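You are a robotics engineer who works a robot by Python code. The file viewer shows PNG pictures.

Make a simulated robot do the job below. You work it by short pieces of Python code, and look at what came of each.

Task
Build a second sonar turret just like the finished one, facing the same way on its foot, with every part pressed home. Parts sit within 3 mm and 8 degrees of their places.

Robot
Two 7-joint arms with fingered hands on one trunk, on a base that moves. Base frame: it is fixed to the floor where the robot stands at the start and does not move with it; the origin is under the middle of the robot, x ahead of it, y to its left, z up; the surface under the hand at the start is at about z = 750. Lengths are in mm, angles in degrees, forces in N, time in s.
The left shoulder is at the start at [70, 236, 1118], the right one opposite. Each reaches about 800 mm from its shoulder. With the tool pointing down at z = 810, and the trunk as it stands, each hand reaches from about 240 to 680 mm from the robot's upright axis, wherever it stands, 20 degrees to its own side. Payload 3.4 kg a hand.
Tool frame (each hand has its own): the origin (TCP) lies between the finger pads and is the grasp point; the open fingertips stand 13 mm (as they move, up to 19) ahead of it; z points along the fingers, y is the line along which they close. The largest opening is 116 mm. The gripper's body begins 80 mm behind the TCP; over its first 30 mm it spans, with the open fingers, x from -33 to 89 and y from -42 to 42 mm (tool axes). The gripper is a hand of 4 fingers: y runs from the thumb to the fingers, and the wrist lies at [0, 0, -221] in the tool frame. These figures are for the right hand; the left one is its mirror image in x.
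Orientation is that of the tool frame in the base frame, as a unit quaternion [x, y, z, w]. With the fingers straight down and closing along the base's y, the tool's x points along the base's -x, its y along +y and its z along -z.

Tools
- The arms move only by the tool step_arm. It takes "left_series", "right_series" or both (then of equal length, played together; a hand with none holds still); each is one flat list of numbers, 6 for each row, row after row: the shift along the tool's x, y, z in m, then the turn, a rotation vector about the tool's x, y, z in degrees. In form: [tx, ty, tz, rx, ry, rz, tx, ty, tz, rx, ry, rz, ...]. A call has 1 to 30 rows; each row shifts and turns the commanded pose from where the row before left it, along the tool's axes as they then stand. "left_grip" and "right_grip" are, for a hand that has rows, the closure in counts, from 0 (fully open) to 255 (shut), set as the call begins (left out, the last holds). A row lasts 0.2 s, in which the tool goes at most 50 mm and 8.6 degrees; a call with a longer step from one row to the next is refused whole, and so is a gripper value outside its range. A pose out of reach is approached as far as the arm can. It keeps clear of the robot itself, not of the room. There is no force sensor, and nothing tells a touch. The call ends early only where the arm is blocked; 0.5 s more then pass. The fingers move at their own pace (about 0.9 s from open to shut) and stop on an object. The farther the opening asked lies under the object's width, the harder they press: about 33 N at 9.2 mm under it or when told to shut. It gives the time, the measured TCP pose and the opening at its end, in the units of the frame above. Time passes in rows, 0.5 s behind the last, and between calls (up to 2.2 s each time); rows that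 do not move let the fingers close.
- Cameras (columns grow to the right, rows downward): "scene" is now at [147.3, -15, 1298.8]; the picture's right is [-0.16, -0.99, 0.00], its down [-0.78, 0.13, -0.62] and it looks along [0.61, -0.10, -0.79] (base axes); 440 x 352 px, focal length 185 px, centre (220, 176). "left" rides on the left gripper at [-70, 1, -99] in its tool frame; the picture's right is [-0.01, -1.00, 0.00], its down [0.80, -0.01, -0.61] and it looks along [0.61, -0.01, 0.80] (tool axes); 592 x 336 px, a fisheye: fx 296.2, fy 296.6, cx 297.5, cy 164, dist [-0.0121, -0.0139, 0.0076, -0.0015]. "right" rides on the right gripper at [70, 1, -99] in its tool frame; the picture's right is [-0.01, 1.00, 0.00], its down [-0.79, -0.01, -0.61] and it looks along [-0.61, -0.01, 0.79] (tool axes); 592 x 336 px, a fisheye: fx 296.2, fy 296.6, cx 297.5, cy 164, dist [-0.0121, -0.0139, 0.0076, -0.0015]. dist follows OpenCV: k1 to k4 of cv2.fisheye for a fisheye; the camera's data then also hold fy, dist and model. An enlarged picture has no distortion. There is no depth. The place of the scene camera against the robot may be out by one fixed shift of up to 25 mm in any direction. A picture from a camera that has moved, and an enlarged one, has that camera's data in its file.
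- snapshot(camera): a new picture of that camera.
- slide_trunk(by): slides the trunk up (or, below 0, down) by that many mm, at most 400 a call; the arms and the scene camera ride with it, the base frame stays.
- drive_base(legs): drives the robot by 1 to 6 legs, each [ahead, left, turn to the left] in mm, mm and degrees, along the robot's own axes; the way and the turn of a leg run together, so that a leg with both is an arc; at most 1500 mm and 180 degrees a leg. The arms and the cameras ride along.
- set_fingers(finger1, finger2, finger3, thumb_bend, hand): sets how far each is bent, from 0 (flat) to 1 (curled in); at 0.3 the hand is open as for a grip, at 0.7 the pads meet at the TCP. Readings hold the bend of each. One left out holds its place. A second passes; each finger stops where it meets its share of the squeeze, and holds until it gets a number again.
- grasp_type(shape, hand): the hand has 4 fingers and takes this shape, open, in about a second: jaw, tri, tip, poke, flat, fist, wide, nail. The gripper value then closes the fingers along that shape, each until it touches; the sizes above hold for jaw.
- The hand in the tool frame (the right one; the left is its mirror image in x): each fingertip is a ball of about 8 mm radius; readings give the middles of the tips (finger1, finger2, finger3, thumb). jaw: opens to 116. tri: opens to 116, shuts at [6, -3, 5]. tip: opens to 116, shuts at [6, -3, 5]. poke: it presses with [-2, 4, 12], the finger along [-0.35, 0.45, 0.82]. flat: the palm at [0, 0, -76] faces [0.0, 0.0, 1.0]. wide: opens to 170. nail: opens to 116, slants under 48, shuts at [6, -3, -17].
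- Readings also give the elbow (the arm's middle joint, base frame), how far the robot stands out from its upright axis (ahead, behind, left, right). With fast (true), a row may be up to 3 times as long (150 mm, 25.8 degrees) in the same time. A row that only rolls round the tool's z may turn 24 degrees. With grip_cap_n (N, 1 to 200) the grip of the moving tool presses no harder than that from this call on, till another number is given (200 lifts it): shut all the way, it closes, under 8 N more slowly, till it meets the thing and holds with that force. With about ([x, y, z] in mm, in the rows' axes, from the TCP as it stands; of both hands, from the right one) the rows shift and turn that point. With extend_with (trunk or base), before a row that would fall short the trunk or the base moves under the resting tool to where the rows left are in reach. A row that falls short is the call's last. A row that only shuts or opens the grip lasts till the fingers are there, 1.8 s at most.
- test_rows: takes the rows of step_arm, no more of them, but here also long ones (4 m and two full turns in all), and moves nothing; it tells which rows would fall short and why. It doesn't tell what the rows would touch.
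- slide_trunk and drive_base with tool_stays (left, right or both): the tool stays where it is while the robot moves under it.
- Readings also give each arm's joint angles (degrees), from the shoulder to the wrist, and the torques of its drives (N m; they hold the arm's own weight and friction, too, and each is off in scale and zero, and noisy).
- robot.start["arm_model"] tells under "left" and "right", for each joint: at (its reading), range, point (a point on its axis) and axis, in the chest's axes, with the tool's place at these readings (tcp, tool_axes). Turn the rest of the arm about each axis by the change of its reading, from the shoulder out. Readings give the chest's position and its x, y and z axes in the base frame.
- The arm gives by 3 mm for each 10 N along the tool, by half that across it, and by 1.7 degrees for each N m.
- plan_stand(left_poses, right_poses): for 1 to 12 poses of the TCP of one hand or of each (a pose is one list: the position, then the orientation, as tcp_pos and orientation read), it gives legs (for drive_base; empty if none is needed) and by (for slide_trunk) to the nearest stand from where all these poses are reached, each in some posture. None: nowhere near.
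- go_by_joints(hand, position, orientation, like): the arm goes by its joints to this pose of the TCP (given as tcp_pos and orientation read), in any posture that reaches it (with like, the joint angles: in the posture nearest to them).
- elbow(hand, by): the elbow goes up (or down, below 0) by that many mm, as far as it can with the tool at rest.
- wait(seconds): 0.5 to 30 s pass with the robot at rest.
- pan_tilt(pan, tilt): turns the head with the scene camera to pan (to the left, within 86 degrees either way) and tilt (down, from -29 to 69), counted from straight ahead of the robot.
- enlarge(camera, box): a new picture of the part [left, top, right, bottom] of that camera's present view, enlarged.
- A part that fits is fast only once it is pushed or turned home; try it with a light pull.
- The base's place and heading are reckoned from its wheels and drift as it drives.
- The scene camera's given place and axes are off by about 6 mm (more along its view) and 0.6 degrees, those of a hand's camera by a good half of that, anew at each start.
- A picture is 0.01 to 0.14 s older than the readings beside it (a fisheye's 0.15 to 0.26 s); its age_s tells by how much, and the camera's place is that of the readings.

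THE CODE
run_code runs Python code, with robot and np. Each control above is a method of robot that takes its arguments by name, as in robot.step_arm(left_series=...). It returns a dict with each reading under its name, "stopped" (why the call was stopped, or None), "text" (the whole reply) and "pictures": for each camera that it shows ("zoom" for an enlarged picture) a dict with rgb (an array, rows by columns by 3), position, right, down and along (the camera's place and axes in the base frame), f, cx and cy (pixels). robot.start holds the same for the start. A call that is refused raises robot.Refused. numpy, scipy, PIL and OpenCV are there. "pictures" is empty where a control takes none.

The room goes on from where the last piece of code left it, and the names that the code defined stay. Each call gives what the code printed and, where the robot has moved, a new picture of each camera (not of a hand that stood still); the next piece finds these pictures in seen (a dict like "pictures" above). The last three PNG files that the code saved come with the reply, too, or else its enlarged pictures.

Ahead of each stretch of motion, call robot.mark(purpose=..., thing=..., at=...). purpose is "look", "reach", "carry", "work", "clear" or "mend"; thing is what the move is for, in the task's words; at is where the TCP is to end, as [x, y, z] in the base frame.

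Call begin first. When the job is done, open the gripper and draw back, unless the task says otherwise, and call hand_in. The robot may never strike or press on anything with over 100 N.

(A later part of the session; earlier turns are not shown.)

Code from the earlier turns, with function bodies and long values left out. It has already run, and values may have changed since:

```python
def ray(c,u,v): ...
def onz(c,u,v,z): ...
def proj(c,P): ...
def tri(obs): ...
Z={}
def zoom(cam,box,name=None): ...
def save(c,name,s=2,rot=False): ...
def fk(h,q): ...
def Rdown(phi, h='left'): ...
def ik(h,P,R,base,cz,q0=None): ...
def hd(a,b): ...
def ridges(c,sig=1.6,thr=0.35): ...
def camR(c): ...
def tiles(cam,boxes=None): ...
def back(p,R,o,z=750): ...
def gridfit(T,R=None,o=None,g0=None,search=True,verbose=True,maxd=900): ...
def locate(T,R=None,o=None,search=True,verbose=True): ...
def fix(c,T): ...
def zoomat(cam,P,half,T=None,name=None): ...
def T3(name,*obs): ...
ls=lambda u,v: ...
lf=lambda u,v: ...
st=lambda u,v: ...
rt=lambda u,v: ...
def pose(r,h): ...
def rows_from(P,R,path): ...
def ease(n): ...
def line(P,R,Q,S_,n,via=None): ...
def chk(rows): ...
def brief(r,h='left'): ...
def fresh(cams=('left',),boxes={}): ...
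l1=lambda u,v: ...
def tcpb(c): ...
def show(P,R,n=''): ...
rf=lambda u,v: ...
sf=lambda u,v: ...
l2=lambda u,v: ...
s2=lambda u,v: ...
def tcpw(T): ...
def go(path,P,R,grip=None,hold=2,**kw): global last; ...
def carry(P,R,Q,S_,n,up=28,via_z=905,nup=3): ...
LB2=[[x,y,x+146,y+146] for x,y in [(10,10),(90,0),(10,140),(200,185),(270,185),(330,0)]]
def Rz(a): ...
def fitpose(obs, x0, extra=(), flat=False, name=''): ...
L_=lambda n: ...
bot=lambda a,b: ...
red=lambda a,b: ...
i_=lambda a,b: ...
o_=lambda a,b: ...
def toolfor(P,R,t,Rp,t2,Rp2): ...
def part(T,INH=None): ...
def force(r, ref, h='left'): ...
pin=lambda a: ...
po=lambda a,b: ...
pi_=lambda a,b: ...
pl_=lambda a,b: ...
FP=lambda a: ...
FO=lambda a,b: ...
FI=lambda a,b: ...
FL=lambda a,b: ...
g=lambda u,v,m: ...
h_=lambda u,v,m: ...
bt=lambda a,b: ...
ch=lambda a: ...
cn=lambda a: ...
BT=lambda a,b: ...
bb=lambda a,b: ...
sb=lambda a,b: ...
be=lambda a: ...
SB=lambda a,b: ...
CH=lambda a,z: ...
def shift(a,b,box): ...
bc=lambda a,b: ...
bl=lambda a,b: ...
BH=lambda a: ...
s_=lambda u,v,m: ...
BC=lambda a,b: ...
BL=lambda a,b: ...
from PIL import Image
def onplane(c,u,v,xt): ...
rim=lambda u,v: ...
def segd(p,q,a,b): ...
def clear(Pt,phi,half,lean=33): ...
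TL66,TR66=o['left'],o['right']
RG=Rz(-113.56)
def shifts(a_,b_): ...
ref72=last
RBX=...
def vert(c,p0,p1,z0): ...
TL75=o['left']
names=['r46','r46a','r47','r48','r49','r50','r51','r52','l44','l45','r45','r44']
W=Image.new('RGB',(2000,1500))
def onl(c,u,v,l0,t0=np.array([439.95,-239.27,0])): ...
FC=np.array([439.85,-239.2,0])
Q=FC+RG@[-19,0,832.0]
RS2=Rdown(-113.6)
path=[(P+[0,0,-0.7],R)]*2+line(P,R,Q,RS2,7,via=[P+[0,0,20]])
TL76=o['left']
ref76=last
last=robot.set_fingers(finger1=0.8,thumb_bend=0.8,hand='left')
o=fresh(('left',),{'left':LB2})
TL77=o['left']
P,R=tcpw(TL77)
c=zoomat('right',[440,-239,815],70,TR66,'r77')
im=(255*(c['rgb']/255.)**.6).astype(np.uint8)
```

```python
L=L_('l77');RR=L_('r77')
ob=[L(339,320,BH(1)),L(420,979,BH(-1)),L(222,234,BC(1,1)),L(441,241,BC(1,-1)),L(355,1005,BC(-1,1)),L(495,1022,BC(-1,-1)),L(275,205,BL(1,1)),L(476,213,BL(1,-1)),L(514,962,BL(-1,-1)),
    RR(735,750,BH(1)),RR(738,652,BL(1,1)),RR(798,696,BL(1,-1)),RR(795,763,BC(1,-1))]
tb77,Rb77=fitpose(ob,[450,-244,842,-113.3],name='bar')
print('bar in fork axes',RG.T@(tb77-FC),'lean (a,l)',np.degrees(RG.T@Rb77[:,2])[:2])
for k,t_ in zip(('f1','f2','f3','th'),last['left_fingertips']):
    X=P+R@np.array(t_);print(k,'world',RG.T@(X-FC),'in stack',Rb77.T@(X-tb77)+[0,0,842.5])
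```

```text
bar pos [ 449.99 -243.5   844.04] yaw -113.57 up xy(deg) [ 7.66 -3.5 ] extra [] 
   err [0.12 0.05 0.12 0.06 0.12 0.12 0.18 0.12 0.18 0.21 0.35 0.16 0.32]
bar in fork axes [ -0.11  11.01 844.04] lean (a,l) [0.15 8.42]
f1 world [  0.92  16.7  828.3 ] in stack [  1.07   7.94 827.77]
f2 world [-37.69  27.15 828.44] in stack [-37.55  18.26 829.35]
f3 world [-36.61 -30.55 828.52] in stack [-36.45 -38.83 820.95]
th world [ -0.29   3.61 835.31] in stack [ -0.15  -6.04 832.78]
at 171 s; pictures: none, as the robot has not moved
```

```python
Q=P+RG@[0,-9.0,-0.6]
robot.mark(purpose='mend',thing='turret that leans in the pinch, stand it upright',at=[float(x) for x in Q.round()])
go(line(P,R,Q,R,5),P,R);force(last,ref76)
o=fresh(('left',),{'left':LB2});TL78=o['left'];P,R=tcpw(TL78);show(P,R);print(RG.T@(P-FC))
c=fix(zoom('left',[170,0,420,250]),TL78);Z['l78']=c
save((255*(c['rgb']/255.)**.7).astype(np.uint8),'a.png',2)
robot.snapshot(camera='right')
c=zoomat('right',[440,-239,815],70,TR66,'r78');im=(255*(c['rgb']/255.)**.6).astype(np.uint8);save(im,'b.png',2)
shifts('r76','r78')
```

```text
left t 172.2 stopped None tcp [ 437.8 -220.8  830.7] phi -113.41 z [  -0.22   -0.39 -100.  ] open 0.6 
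  tips [[-19.0, 20.3, 3.5], [19.4, 28.5, 3.4], [18.4, -29.2, 3.4], [-18.2, 7.3, -3.0]] bend [0.61, 0.56, 0.56, 0.82] 
  q [77.6, 4.4, -90.7, 96.9, -102.7, 89.5, -92.5] tq [10.35, -0.9, 6.56, 2.42, 0.53, -0.09, -0.04] chest [128.8, -37.0, 1120.5]
force on tool ~ [ 1.79 -0.76  0.02]
left n 12000 shift [-0.01 -0.01  0.01] rot [-0.  0.  0.] mad 0.156 inl 0.93 major [(0, 1.67), (0, 1.65)]
   world-given [-1.27  4.89 -4.75] [-0.36 -0.15 -0.06]
 [ 439.7  -219.1   830.66] phi -113.34 tilt xy (deg) [ 0.13 -0.17]
[-18.36  -8.17 830.66]
{'foot': array([ 0.03, -0.12]), 'foot2': array([ 0.23, -0.04]), 'fork': array([-1.65,  0.41]), 'chip': array([-3.01,  1.59]), 'bar': array([-3.94,  0.19]), 'servo': array([-0.44,  0.44])}
at 172 s; pictures: scene, left, a.png, b.png
```

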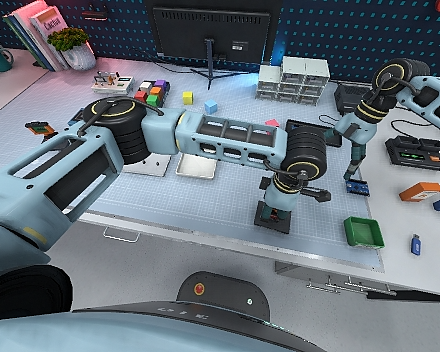

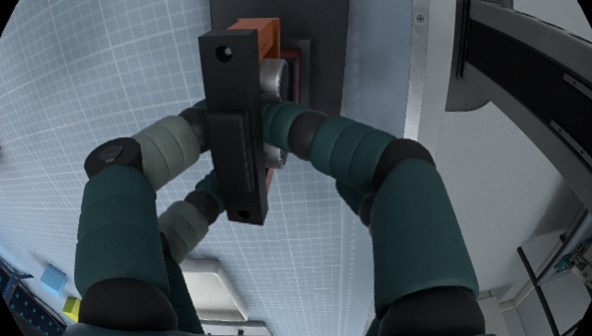

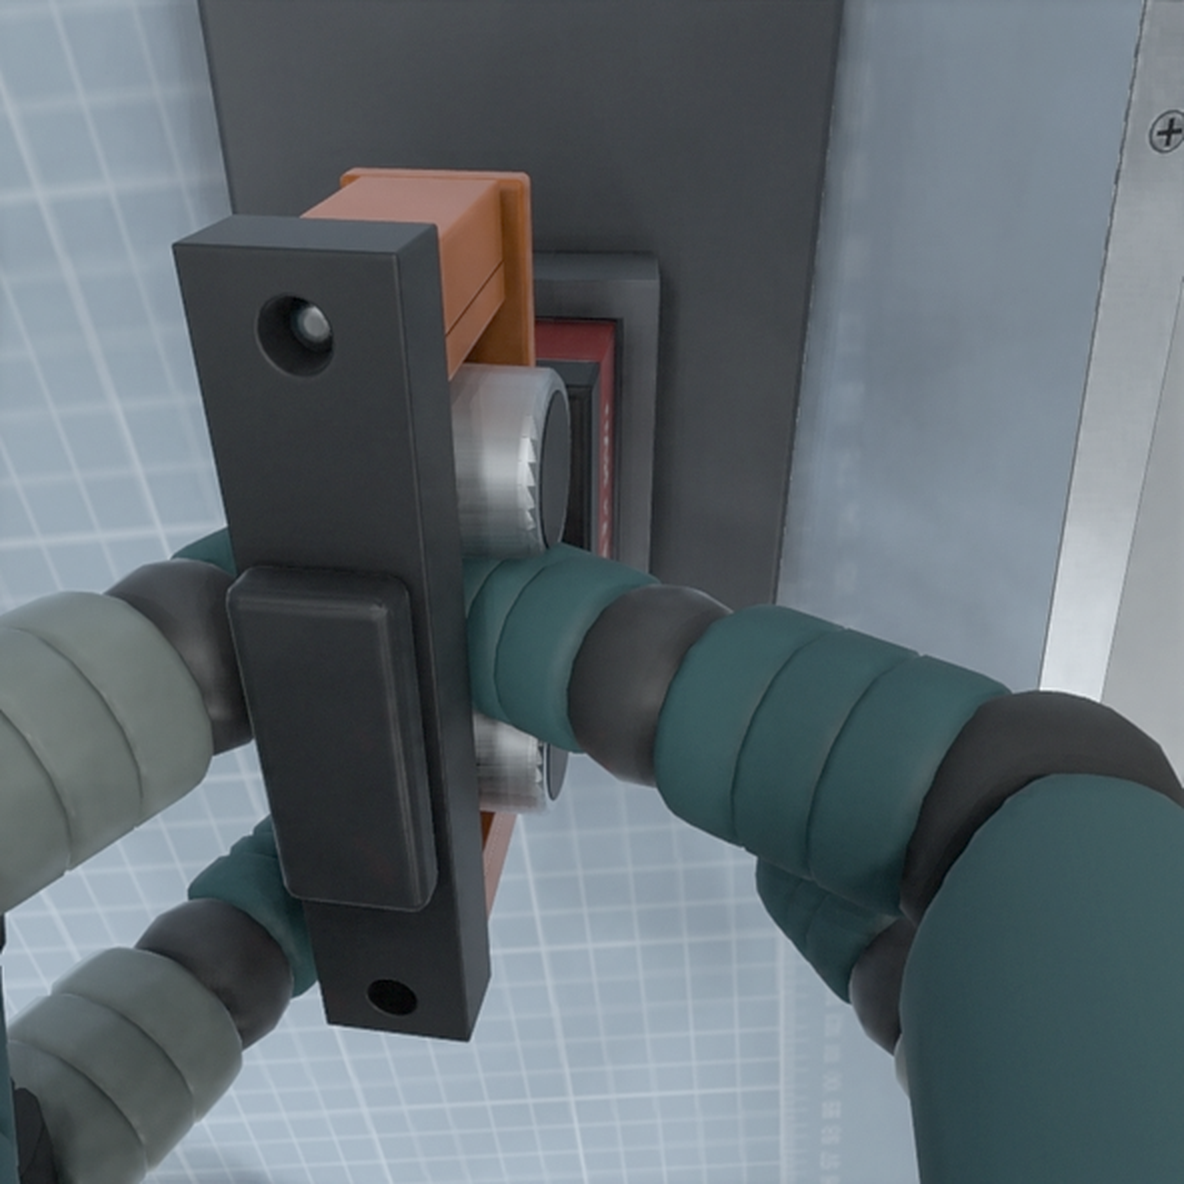

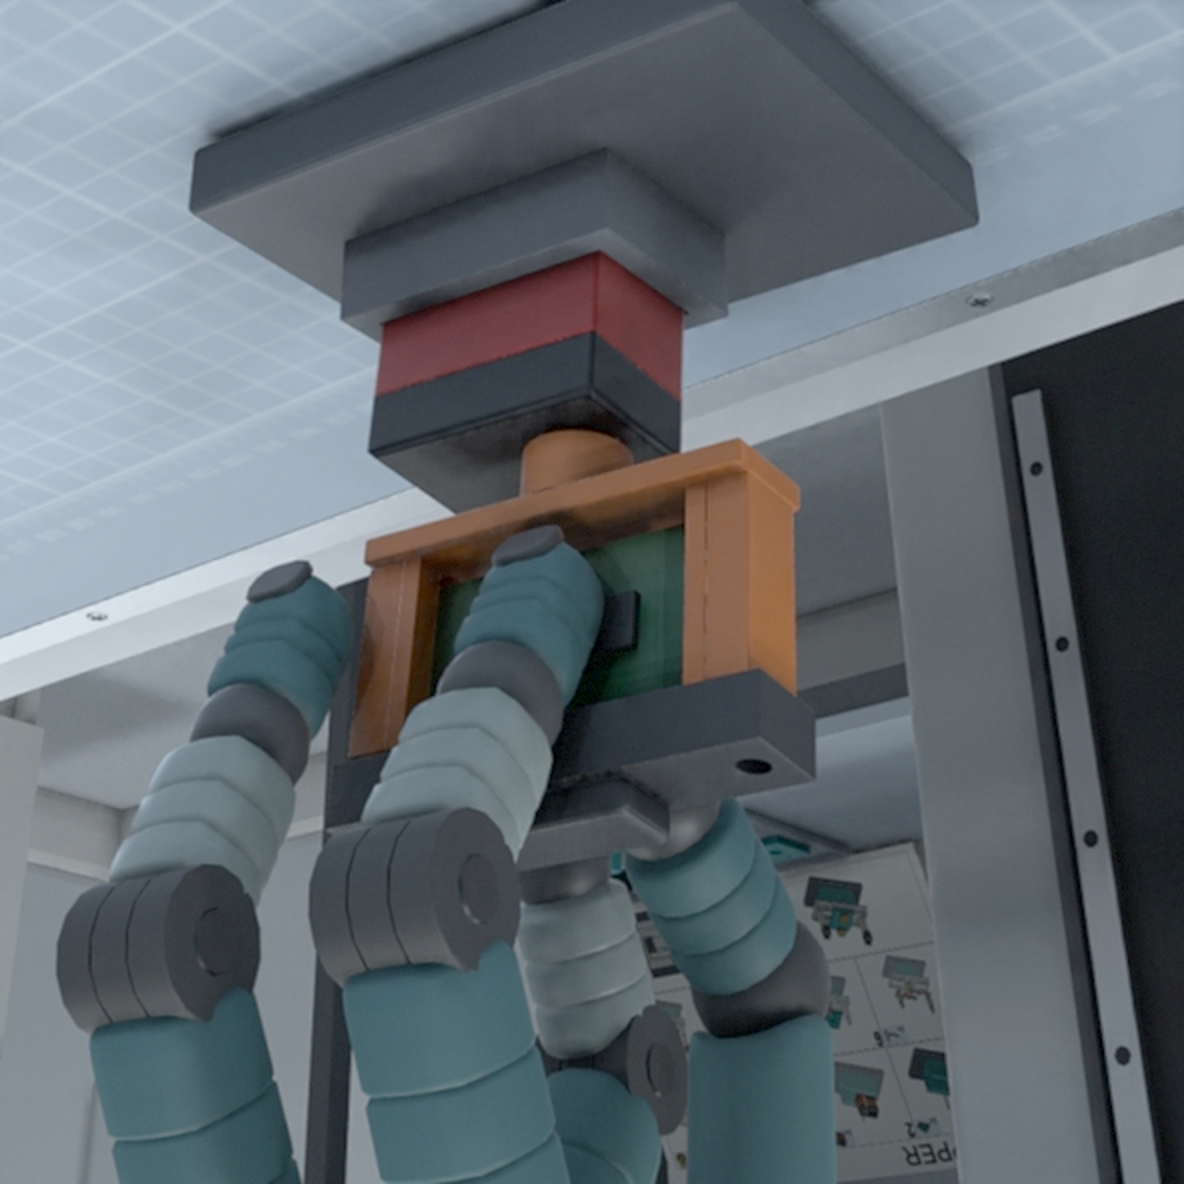

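```python
last=robot.set_fingers(finger1=0.47,finger2=0.47,thumb_bend=0.77,hand='left');brief(last);force(last,ref76)
o=fresh(('left',),{'left':LB2});TL79=o['left'];P,R=tcpw(TL79);show(P,R);print(RG.T@(P-FC))
c=fix(zoom('left',[170,0,420,250]),TL79);Z['l79']=c
save((255*(c['rgb']/255.)**.7).astype(np.uint8),'a.png',2)
robot.snapshot(camera='right')
c=zoomat('right',[440,-239,815],70,TR66,'r79');im=(255*(c['rgb']/255.)**.6).astype(np.uint8);save(im,'b.png',2)
shifts('r76','r79')
for k,t_ in zip(('f1','f2','f3','th'),last['left_fingertips']): print(k,RG.T@(P+R@np.array(t_)-FC))
```

```text
left t 173.3 stopped None tcp [ 438.2 -220.6  833.3] phi -113.41 z [  -0.45   -0.77 -100.  ] open 32.4 
  tips [[-18.8, 41.6, 2.4], [19.1, 41.3, 3.3], [18.4, -29.2, 3.4], [-18.1, -5.7, 4.8]] bend [0.47, 0.48, 0.56, 0.72] 
  q [77.7, 4.5, -90.4, 97.0, -102.4, 89.6, -92.6] tq [10.01, -1.11, 5.11, 1.17, 0.23, -0.04, -0.12] chest [127.0, -36.4, 1120.3]
force on tool ~ [0.36 1.43 4.81]
left n 12000 shift [-0.01  0.    0.03] rot [-0.  0. -0.] mad 0.155 inl 0.93 major [(0, 1.7), (0, 1.63)]
   world-given [-1.79  5.07 -4.94] [-0.35 -0.22 -0.08]
 [ 438.81 -218.67  832.91] phi -113.31 tilt xy (deg) [-0.13 -0.39]
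[-18.4   -9.16 832.91]
{'foot': array([0.18, 0.34]), 'foot2': array([0.2 , 0.15]), 'fork': array([2.82, 3.34]), 'chip': array([3.61, 2.83]), 'bar': array([5.46, 2.89]), 'servo': array([1.14, 0.25])}
f1 [  0.24  32.52 830.66]
f2 [-37.66  32.06 829.5 ]
f3 [-36.65 -38.44 829.36]
th [ -0.24 -14.78 828.24]
at 173 s; pictures: scene, left, a.png, b.png
```

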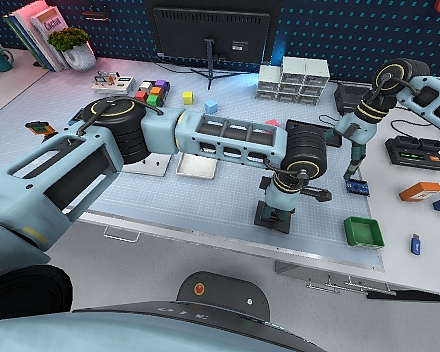

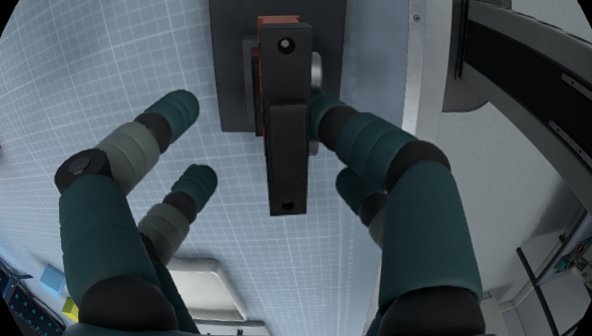

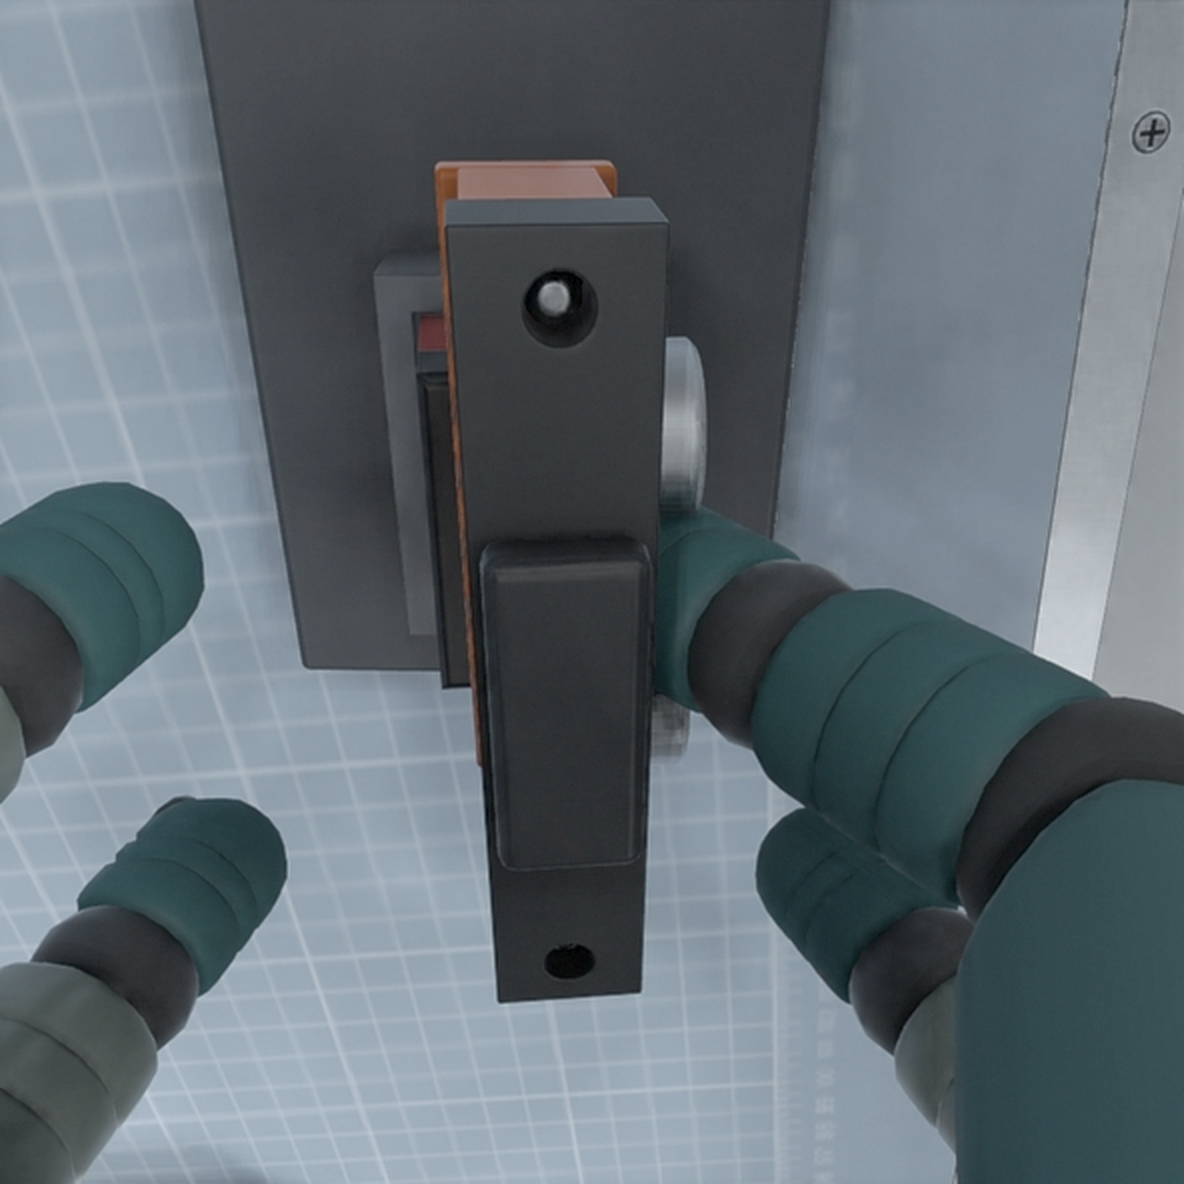

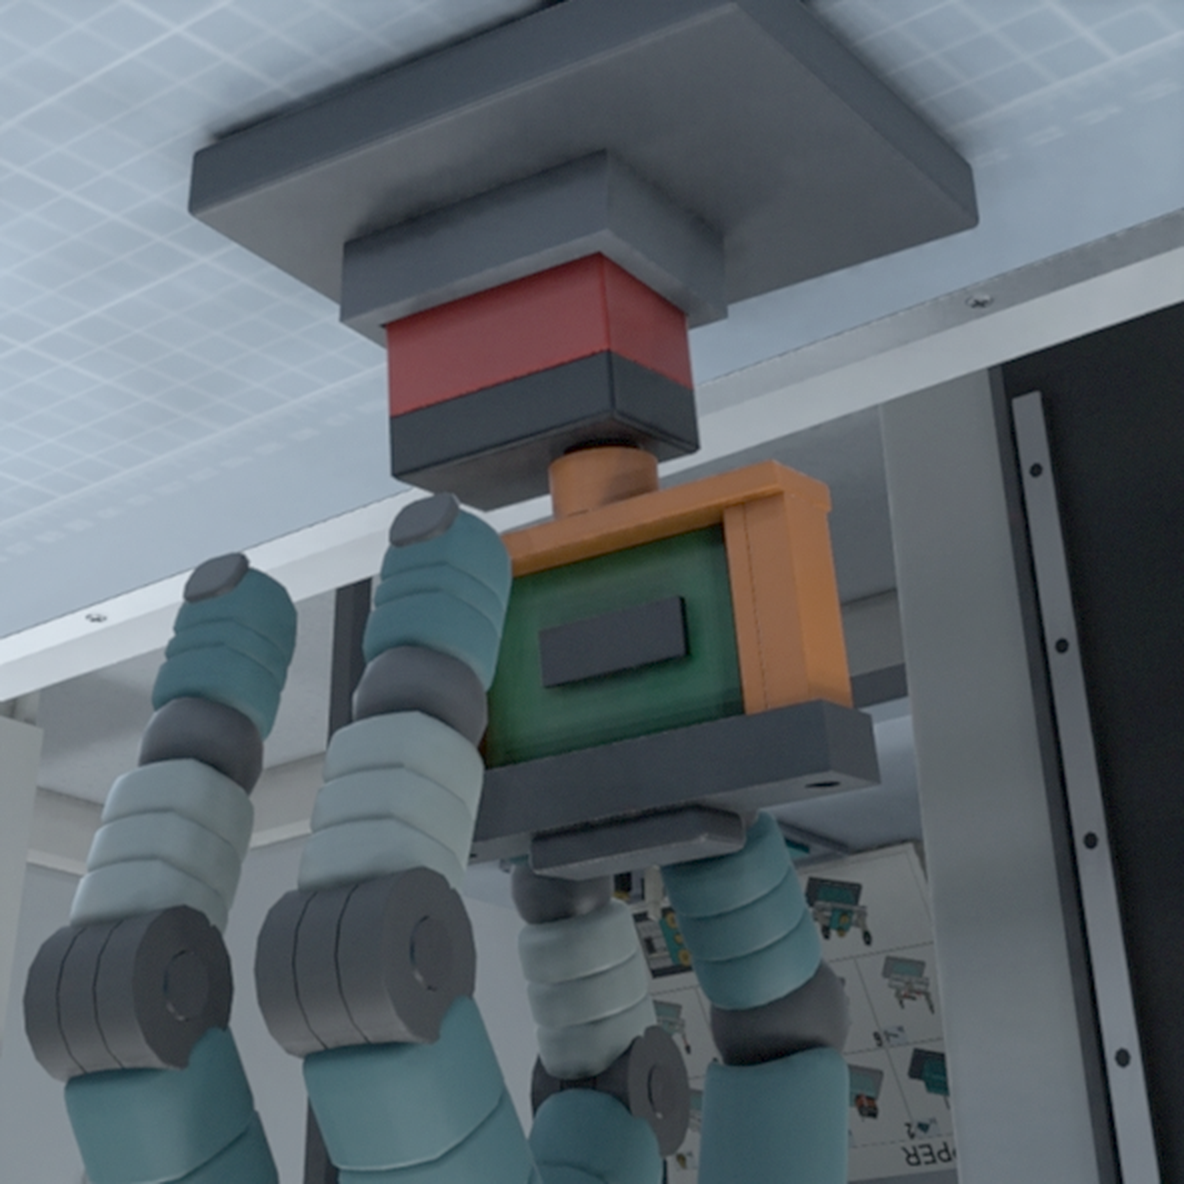

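```python
Q=P+RG@[0,-10.5,-9.0]
robot.mark(purpose='mend',thing='thumb wedged between the sonar cans, draw it out',at=[float(x) for x in Q.round()])
go(line(P,R,Q,R,6),P,R);force(last,ref76)
def look(n,ref='r76',box=[170,0,420,250]):
    global P,R
    o=fresh(('left',),{'left':LB2});T=o['left'];globals()['TL%d'%n]=T;P,R=tcpw(T);show(P,R);print(RG.T@(P-FC))
    c=fix(zoom('left',box),T);Z['l%d'%n]=c
    save((255*(c['rgb']/255.)**.7).astype(np.uint8),'a.png',2)
    robot.snapshot(camera='right')
    c=zoomat('right',[440,-239,815],70,TR66,'r%d'%n);save((255*(c['rgb']/255.)**.6).astype(np.uint8),'b.png',2)
    shifts(ref,'r%d'%n)
    for k,t_ in zip(('f1','f2','f3','th'),last['left_fingertips']): print(k,RG.T@(P+R@np.array(t_)-FC))
look(80)
```

```text
left t 175.0 stopped None tcp [ 429.5 -216.4  828.7] phi -113.16 z [  -0.45   -0.77 -100.  ] open 25.0 
  tips [[-18.8, 41.6, 2.4], [19.1, 41.3, 3.3], [18.4, -29.2, 3.4], [-18.0, 1.6, -0.8]] bend [0.47, 0.48, 0.56, 0.77] 
  q [77.1, 4.6, -91.2, 98.6, -103.1, 89.3, -90.8] tq [5.57, -0.66, 1.46, 2.35, 1.08, 0.05, -0.15] chest [127.3, -36.3, 1120.4]
force on tool ~ [ 4.39 -2.2  14.32]
left n 12000 shift [-0.01  0.01 -0.01] rot [-0. -0. -0.] mad 0.153 inl 0.92 major [(0, 1.7), (0, 1.62)]
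   world-given [-1.75  4.71 -6.77] [-0.3  -0.15 -0.03]
 [ 429.81 -214.9   827.39] phi -113.19 tilt xy (deg) [-0.15 -0.28]
[-18.26 -18.92 827.39]
{'foot': array([0.26, 0.01]), 'foot2': array([ 0.17, -0.04]), 'fork': array([3.04, 3.21]), 'chip': array([4.11, 2.66]), 'bar': array([6.14, 2.64]), 'servo': array([1.36, 0.5 ])}
f1 [  0.28  22.8  825.07]
f2 [-37.61  22.26 823.96]
f3 [-36.46 -48.24 823.9 ]
th [ -0.28 -17.2  828.28]
at 175 s; pictures: scene, left, a.png, b.png
```

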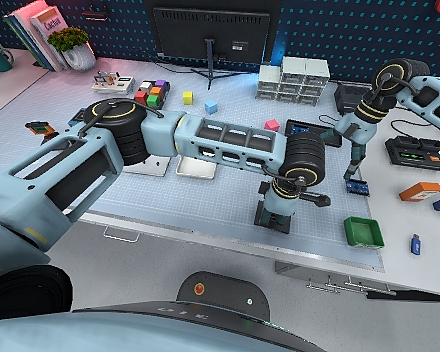

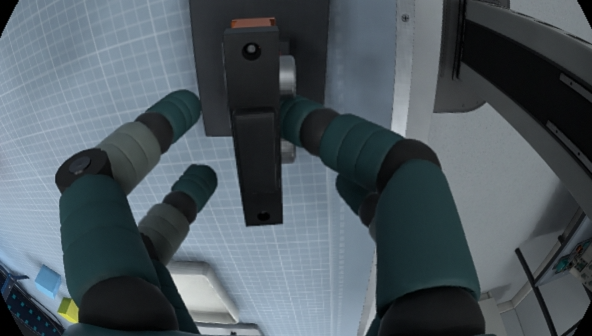

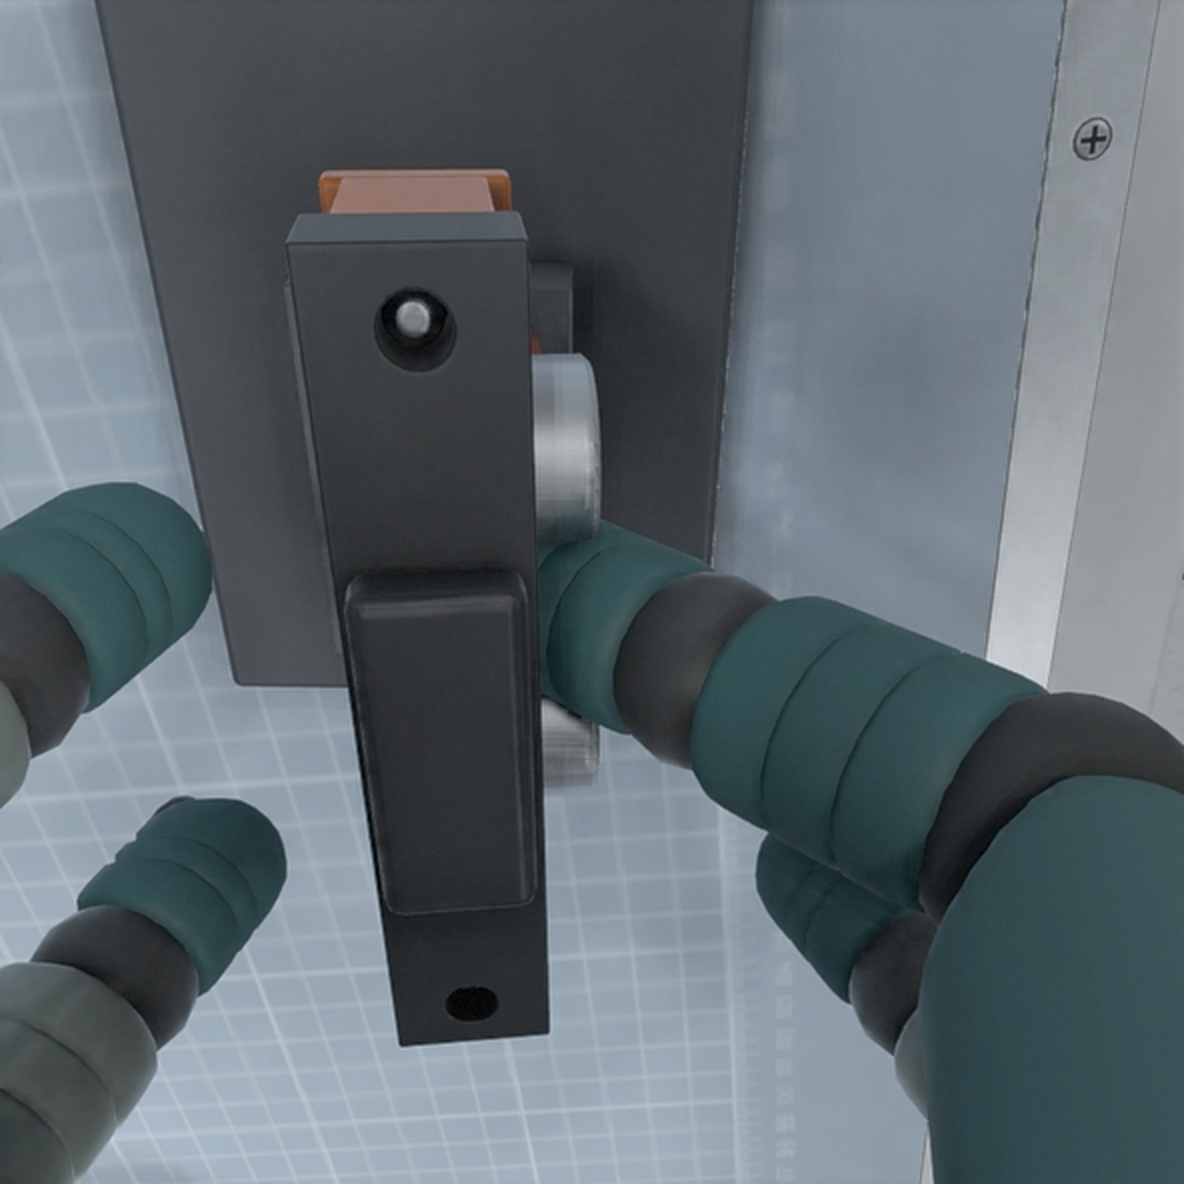

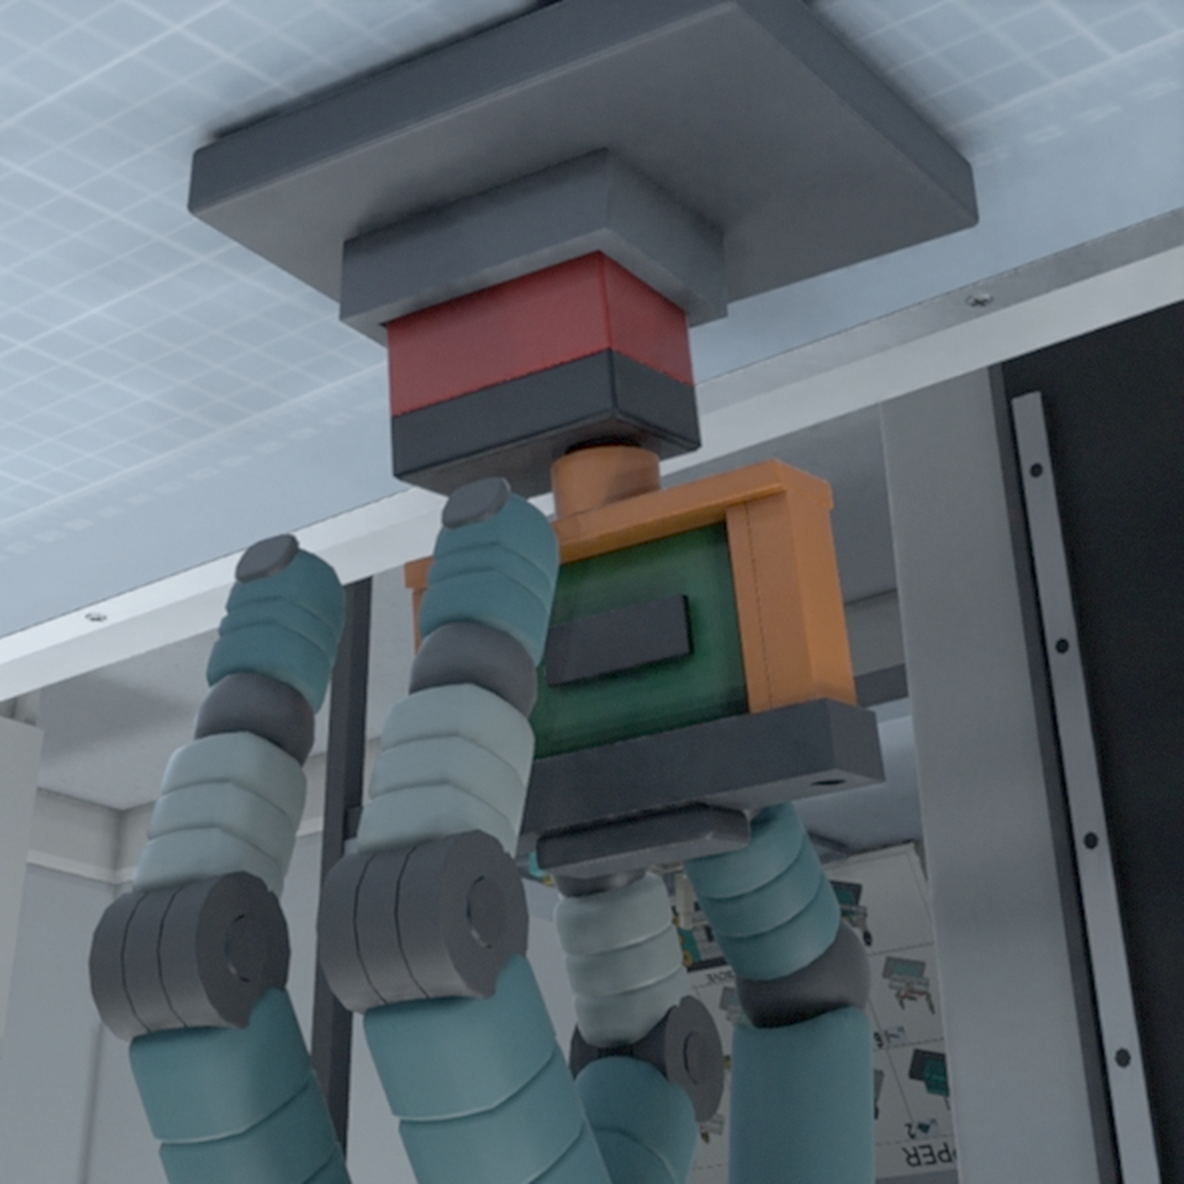

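```python
o=fresh(('scene',));TS80=o['scene']
c=zoomat('scene',[434,-237,815],26,TS80,'s80');save((255*(c['rgb']/255.)**.6).astype(np.uint8),'a.png',3)
L=L_('l80');RR=L_('r80')
ob=[L(415,330,BH(1)),L(472,1003,BH(-1)),L(287,243,BC(1,1)),L(527,240,BC(1,-1)),L(400,1046,BC(-1,1)),L(549,1033,BC(-1,-1)),L(298,214,BL(1,1)),L(519,211,BL(1,-1)),
    RR(828,782,BH(1)),RR(828,698,BL(1,1)),RR(877,714,BL(1,-1)),RR(885,779,BC(1,-1))]
tb80,Rb80=fitpose(ob,[432,-235,842,-113.3],name='bar')
print('bar in fork axes',RG.T@(tb80-FC),'lean (a,l)',np.degrees(RG.T@Rb80[:,2])[:2])
for k,t_ in zip(('f1','f2','f3','th'),last['left_fingertips']):
    X=P+R@np.array(t_);print(k,'in stack',Rb80.T@(X-tb80)+[0,0,842.5])
c=fix(zoom('left',[255,75,345,165]),TL80);save((255*(c['rgb']/255.)**.6).astype(np.uint8),'b.png',2)
```

```text
scene n 12000 shift [-0.03 -0.07 -0.01] rot [ 0.01 -0.    0.  ] mad 0.180 inl 0.87 major [(0, 1.84), (0, 1.6)]
   world-given [ 6.39 -4.25 -3.22] [ 0.37 -0.39 -0.15]
bar pos [ 431.13 -235.78  842.87] yaw -113.34 up xy(deg) [-6.48  2.53] extra [] 
   err [0.14 0.03 0.11 0.14 0.06 0.06 0.1  0.04 0.1  0.37 0.26 0.22]
bar in fork axes [  0.35  -9.36 842.87] lean (a,l) [ 0.27 -6.95]
f1 in stack [  0.14  29.77 820.93]
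f2 in stack [-37.75  29.22 819.72]
f3 in stack [-36.88 -40.76 828.21]
th in stack [ -0.6   -9.55 828.97]
at 175 s; pictures: a.png, b.png
```

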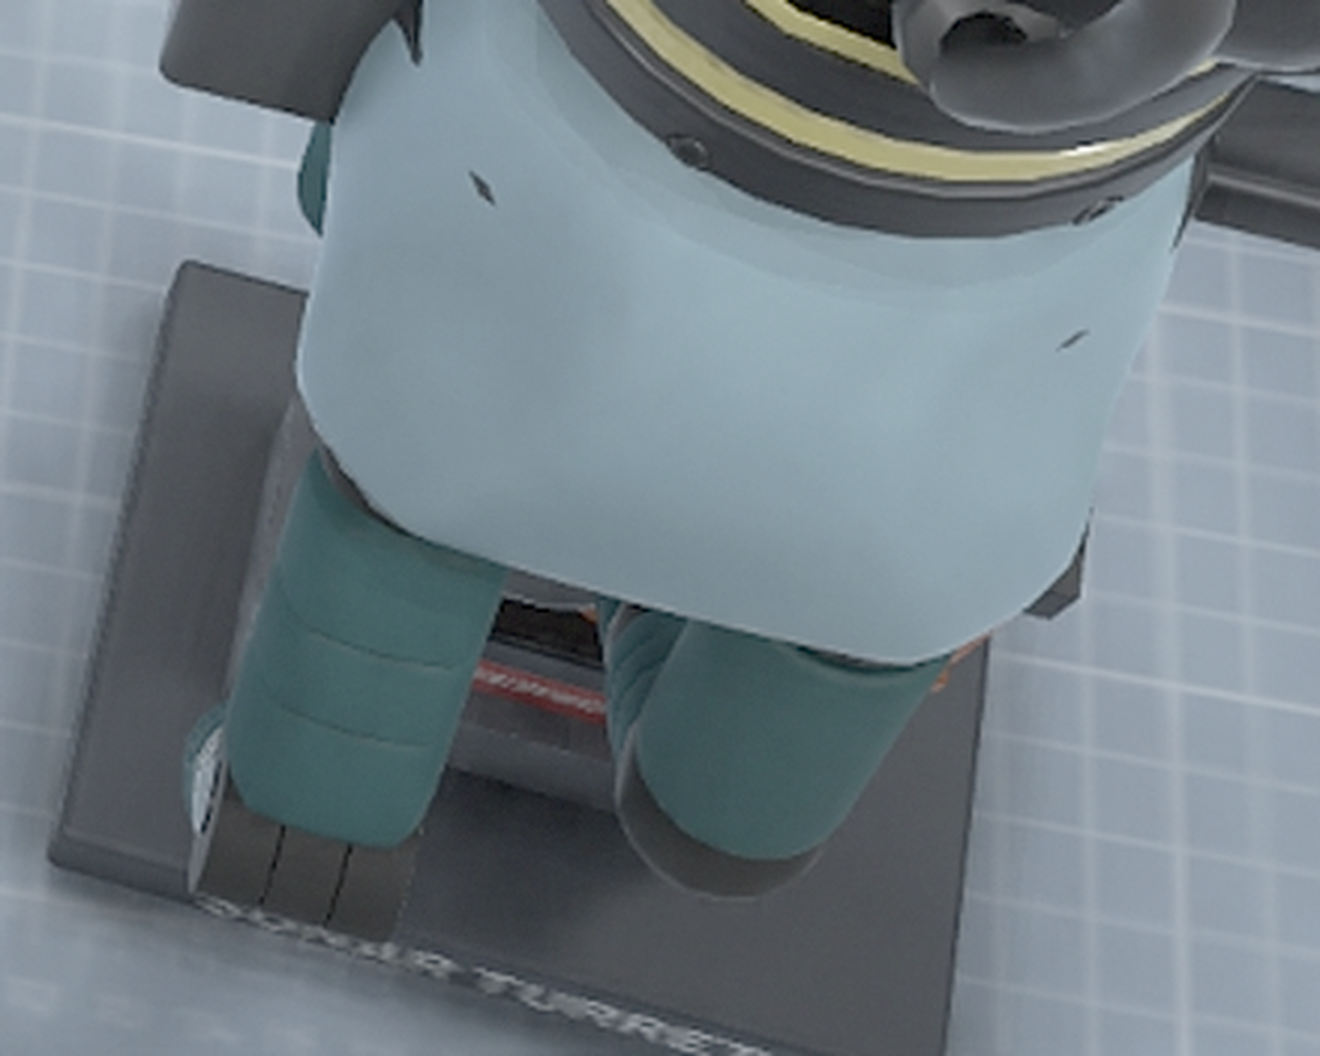

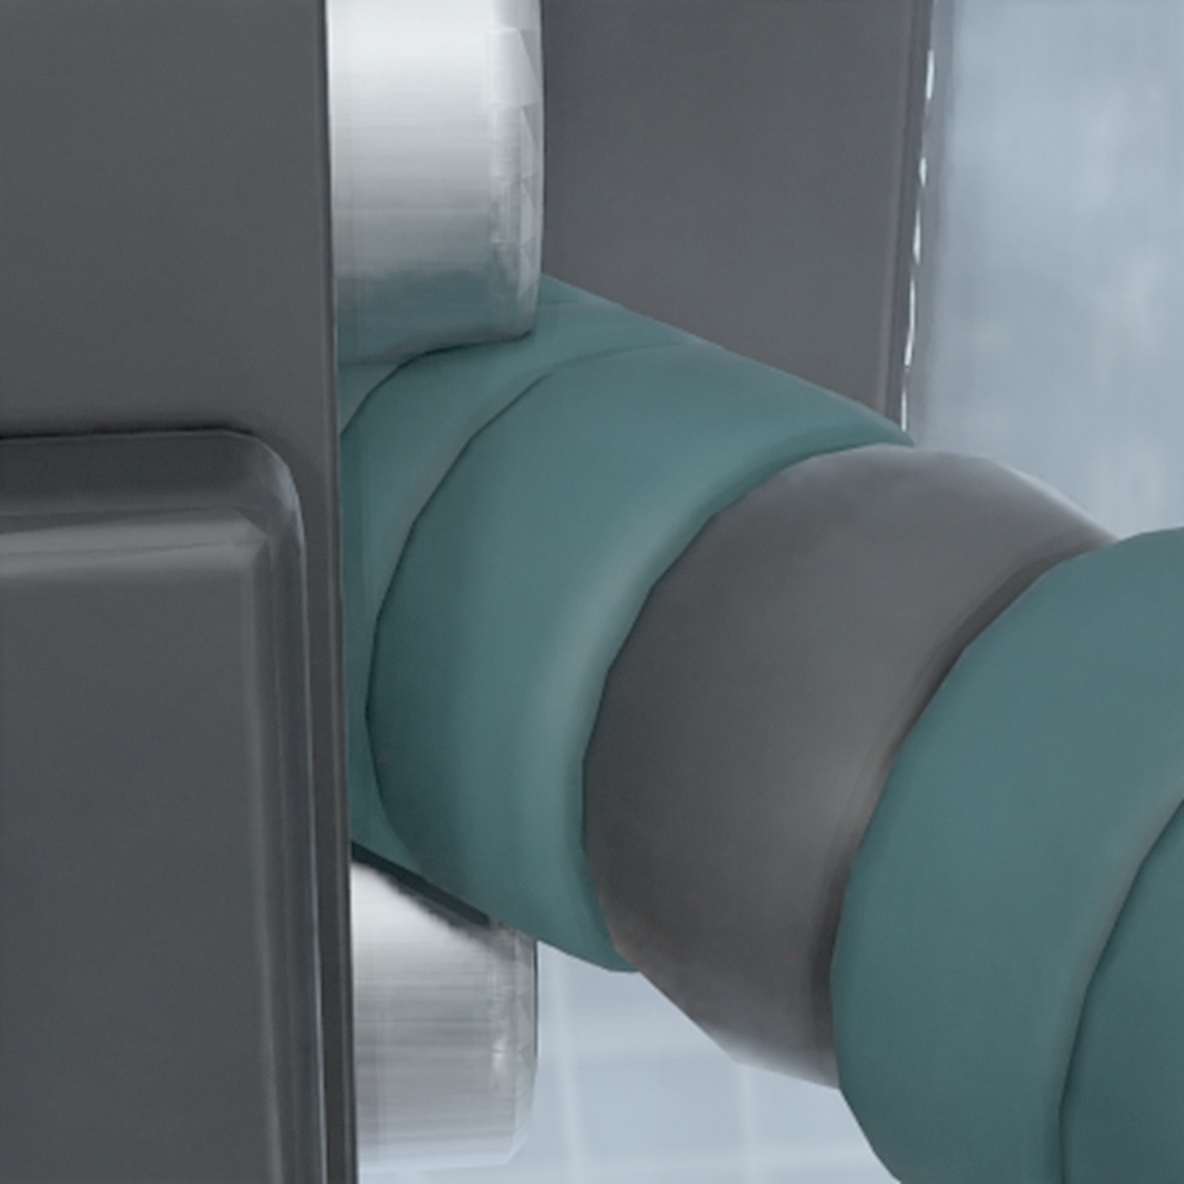

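```python
Q=P+RG@[0,-8.5,-12.0]
go(line(P,R,Q,R,8),P,R,hold=3);force(last,ref76)
look(81)
```

```text
left t 177.8 stopped None tcp [ 421.2 -213.   812.2] phi -113.26 z [  -0.28    0.06 -100.  ] open 32.9 
  tips [[-19.2, 41.5, 3.8], [19.1, 41.3, 3.3], [18.4, -29.2, 3.4], [-17.3, -6.9, 4.4]] bend [0.48, 0.48, 0.56, 0.71] 
  q [75.8, 4.4, -93.1, 99.3, -104.7, 88.1, -89.6] tq [9.52, -0.66, 5.33, 1.87, 0.39, -0.03, -0.11] chest [127.5, -36.8, 1120.3]
force on tool ~ [ 1.32 -0.28  3.94]
left n 12000 shift [ 0.02  0.04 -0.03] rot [ 0. -0.  0.] mad 0.149 inl 0.92 major [(0, 1.73), (0, 1.69)]
   world-given [-1.53  5.63 -5.93] [-0.34 -0.15 -0.07]
 [ 421.23 -211.3   810.97] phi -113.31 tilt xy (deg) [-0.05  0.1 ]
[-18.13 -28.22 810.97]
{'foot': array([0.19, 0.1 ]), 'foot2': array([ 0.08, -0.05]), 'fork': array([1.31, 1.13]), 'chip': array([0.91, 0.92]), 'bar': array([1.95, 0.74]), 'servo': array([ 0.58, -0.  ])}
f1 [  0.88  13.35 807.08]
f2 [-37.41  12.99 807.63]
f3 [-36.41 -57.51 807.64]
th [ -0.81 -35.06 806.56]
at 178 s; pictures: scene, left, a.png, b.png
```

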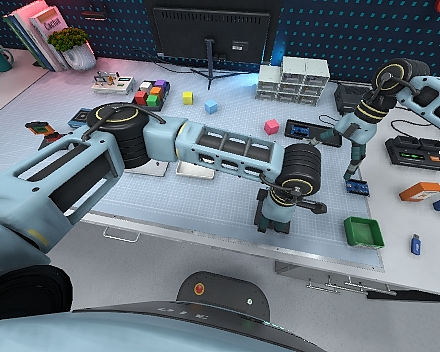

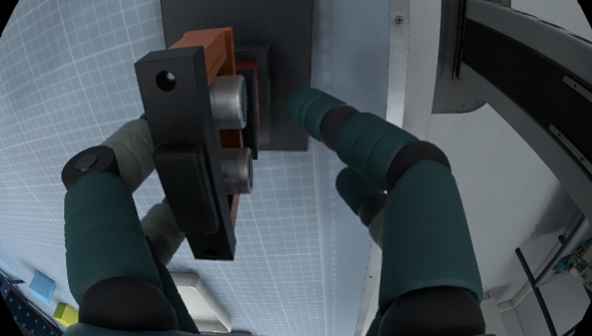

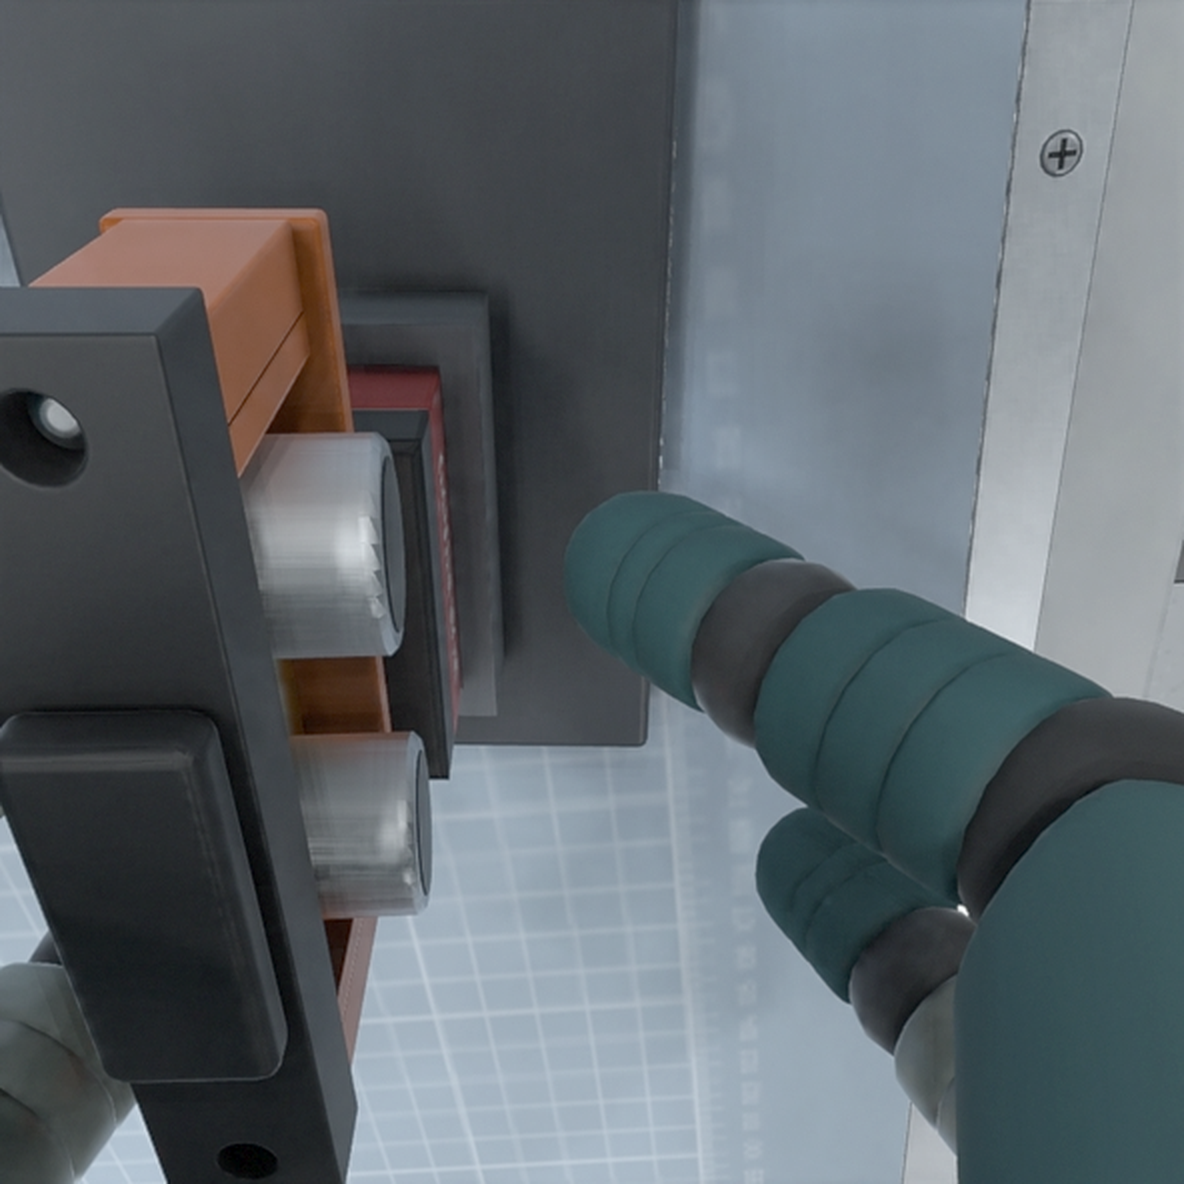

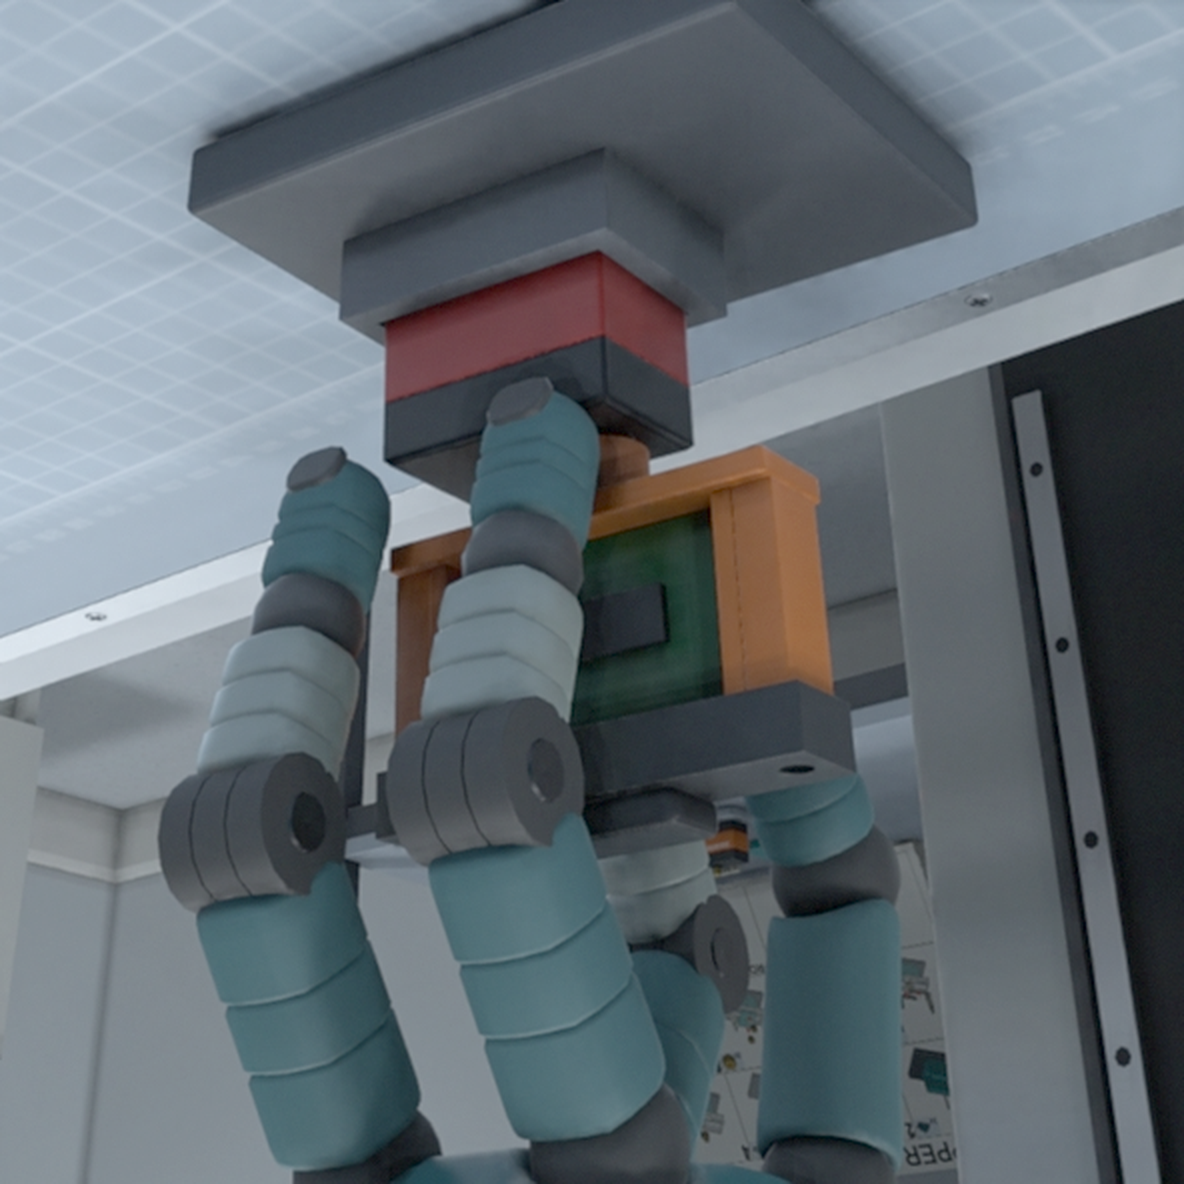

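```python
Q=FC+RG@[-32.0,-5.2,832.0]
robot.mark(purpose='mend',thing='turret, let it settle upright',at=[float(x) for x in Q.round()])
path=[(P,R)]+line(P,R,Q,RS2,7,via=[P+RG@[0,18,3]])
go(path,P,R,grip=100)
ref82=last
look(82,box=[170,0,420,250])
```

```text
left t 180.4 stopped None tcp [ 447.2 -211.   832.6] phi -113.92 z [  -0.49    0.39 -100.  ] open 70.3 
  tips [[-18.9, 43.0, 5.3], [18.6, 43.6, 4.7], [18.8, -43.7, 4.3], [-18.1, -42.9, 5.3]] bend [0.46, 0.46, 0.46, 0.46] 
  q [78.1, 6.5, -90.7, 97.8, -101.8, 89.6, -94.2] tq [11.16, -0.98, 5.79, 1.34, 0.08, 0.0, -0.1] chest [127.3, -36.6, 1120.3]
left n 12000 shift [-0.   -0.01 -0.03] rot [ 0. -0.  0.] mad 0.147 inl 0.93 major [(0, 1.69), (0, 1.5)]
   world-given [-1.9   5.89 -6.48] [-0.39 -0.2  -0.09]
 [ 447.38 -208.69  830.93] phi -113.82 tilt xy (deg) [-0.17  0.17]
[-30.98  -5.29 830.93]
{'foot': array([0.03, 0.06]), 'foot2': array([ 0.05, -0.06]), 'fork': array([ 0.4 , -0.03]), 'chip': array([-0.33, -0.05]), 'bar': array([ 0.19, -0.41]), 'servo': array([ 0.09, -0.09])}
f1 [-11.89  37.6  825.43]
f2 [-49.39  38.37 826.09]
f3 [-49.98 -48.92 826.82]
th [-13.08 -48.3  825.76]
at 180 s; pictures: scene, left, a.png, b.png
```

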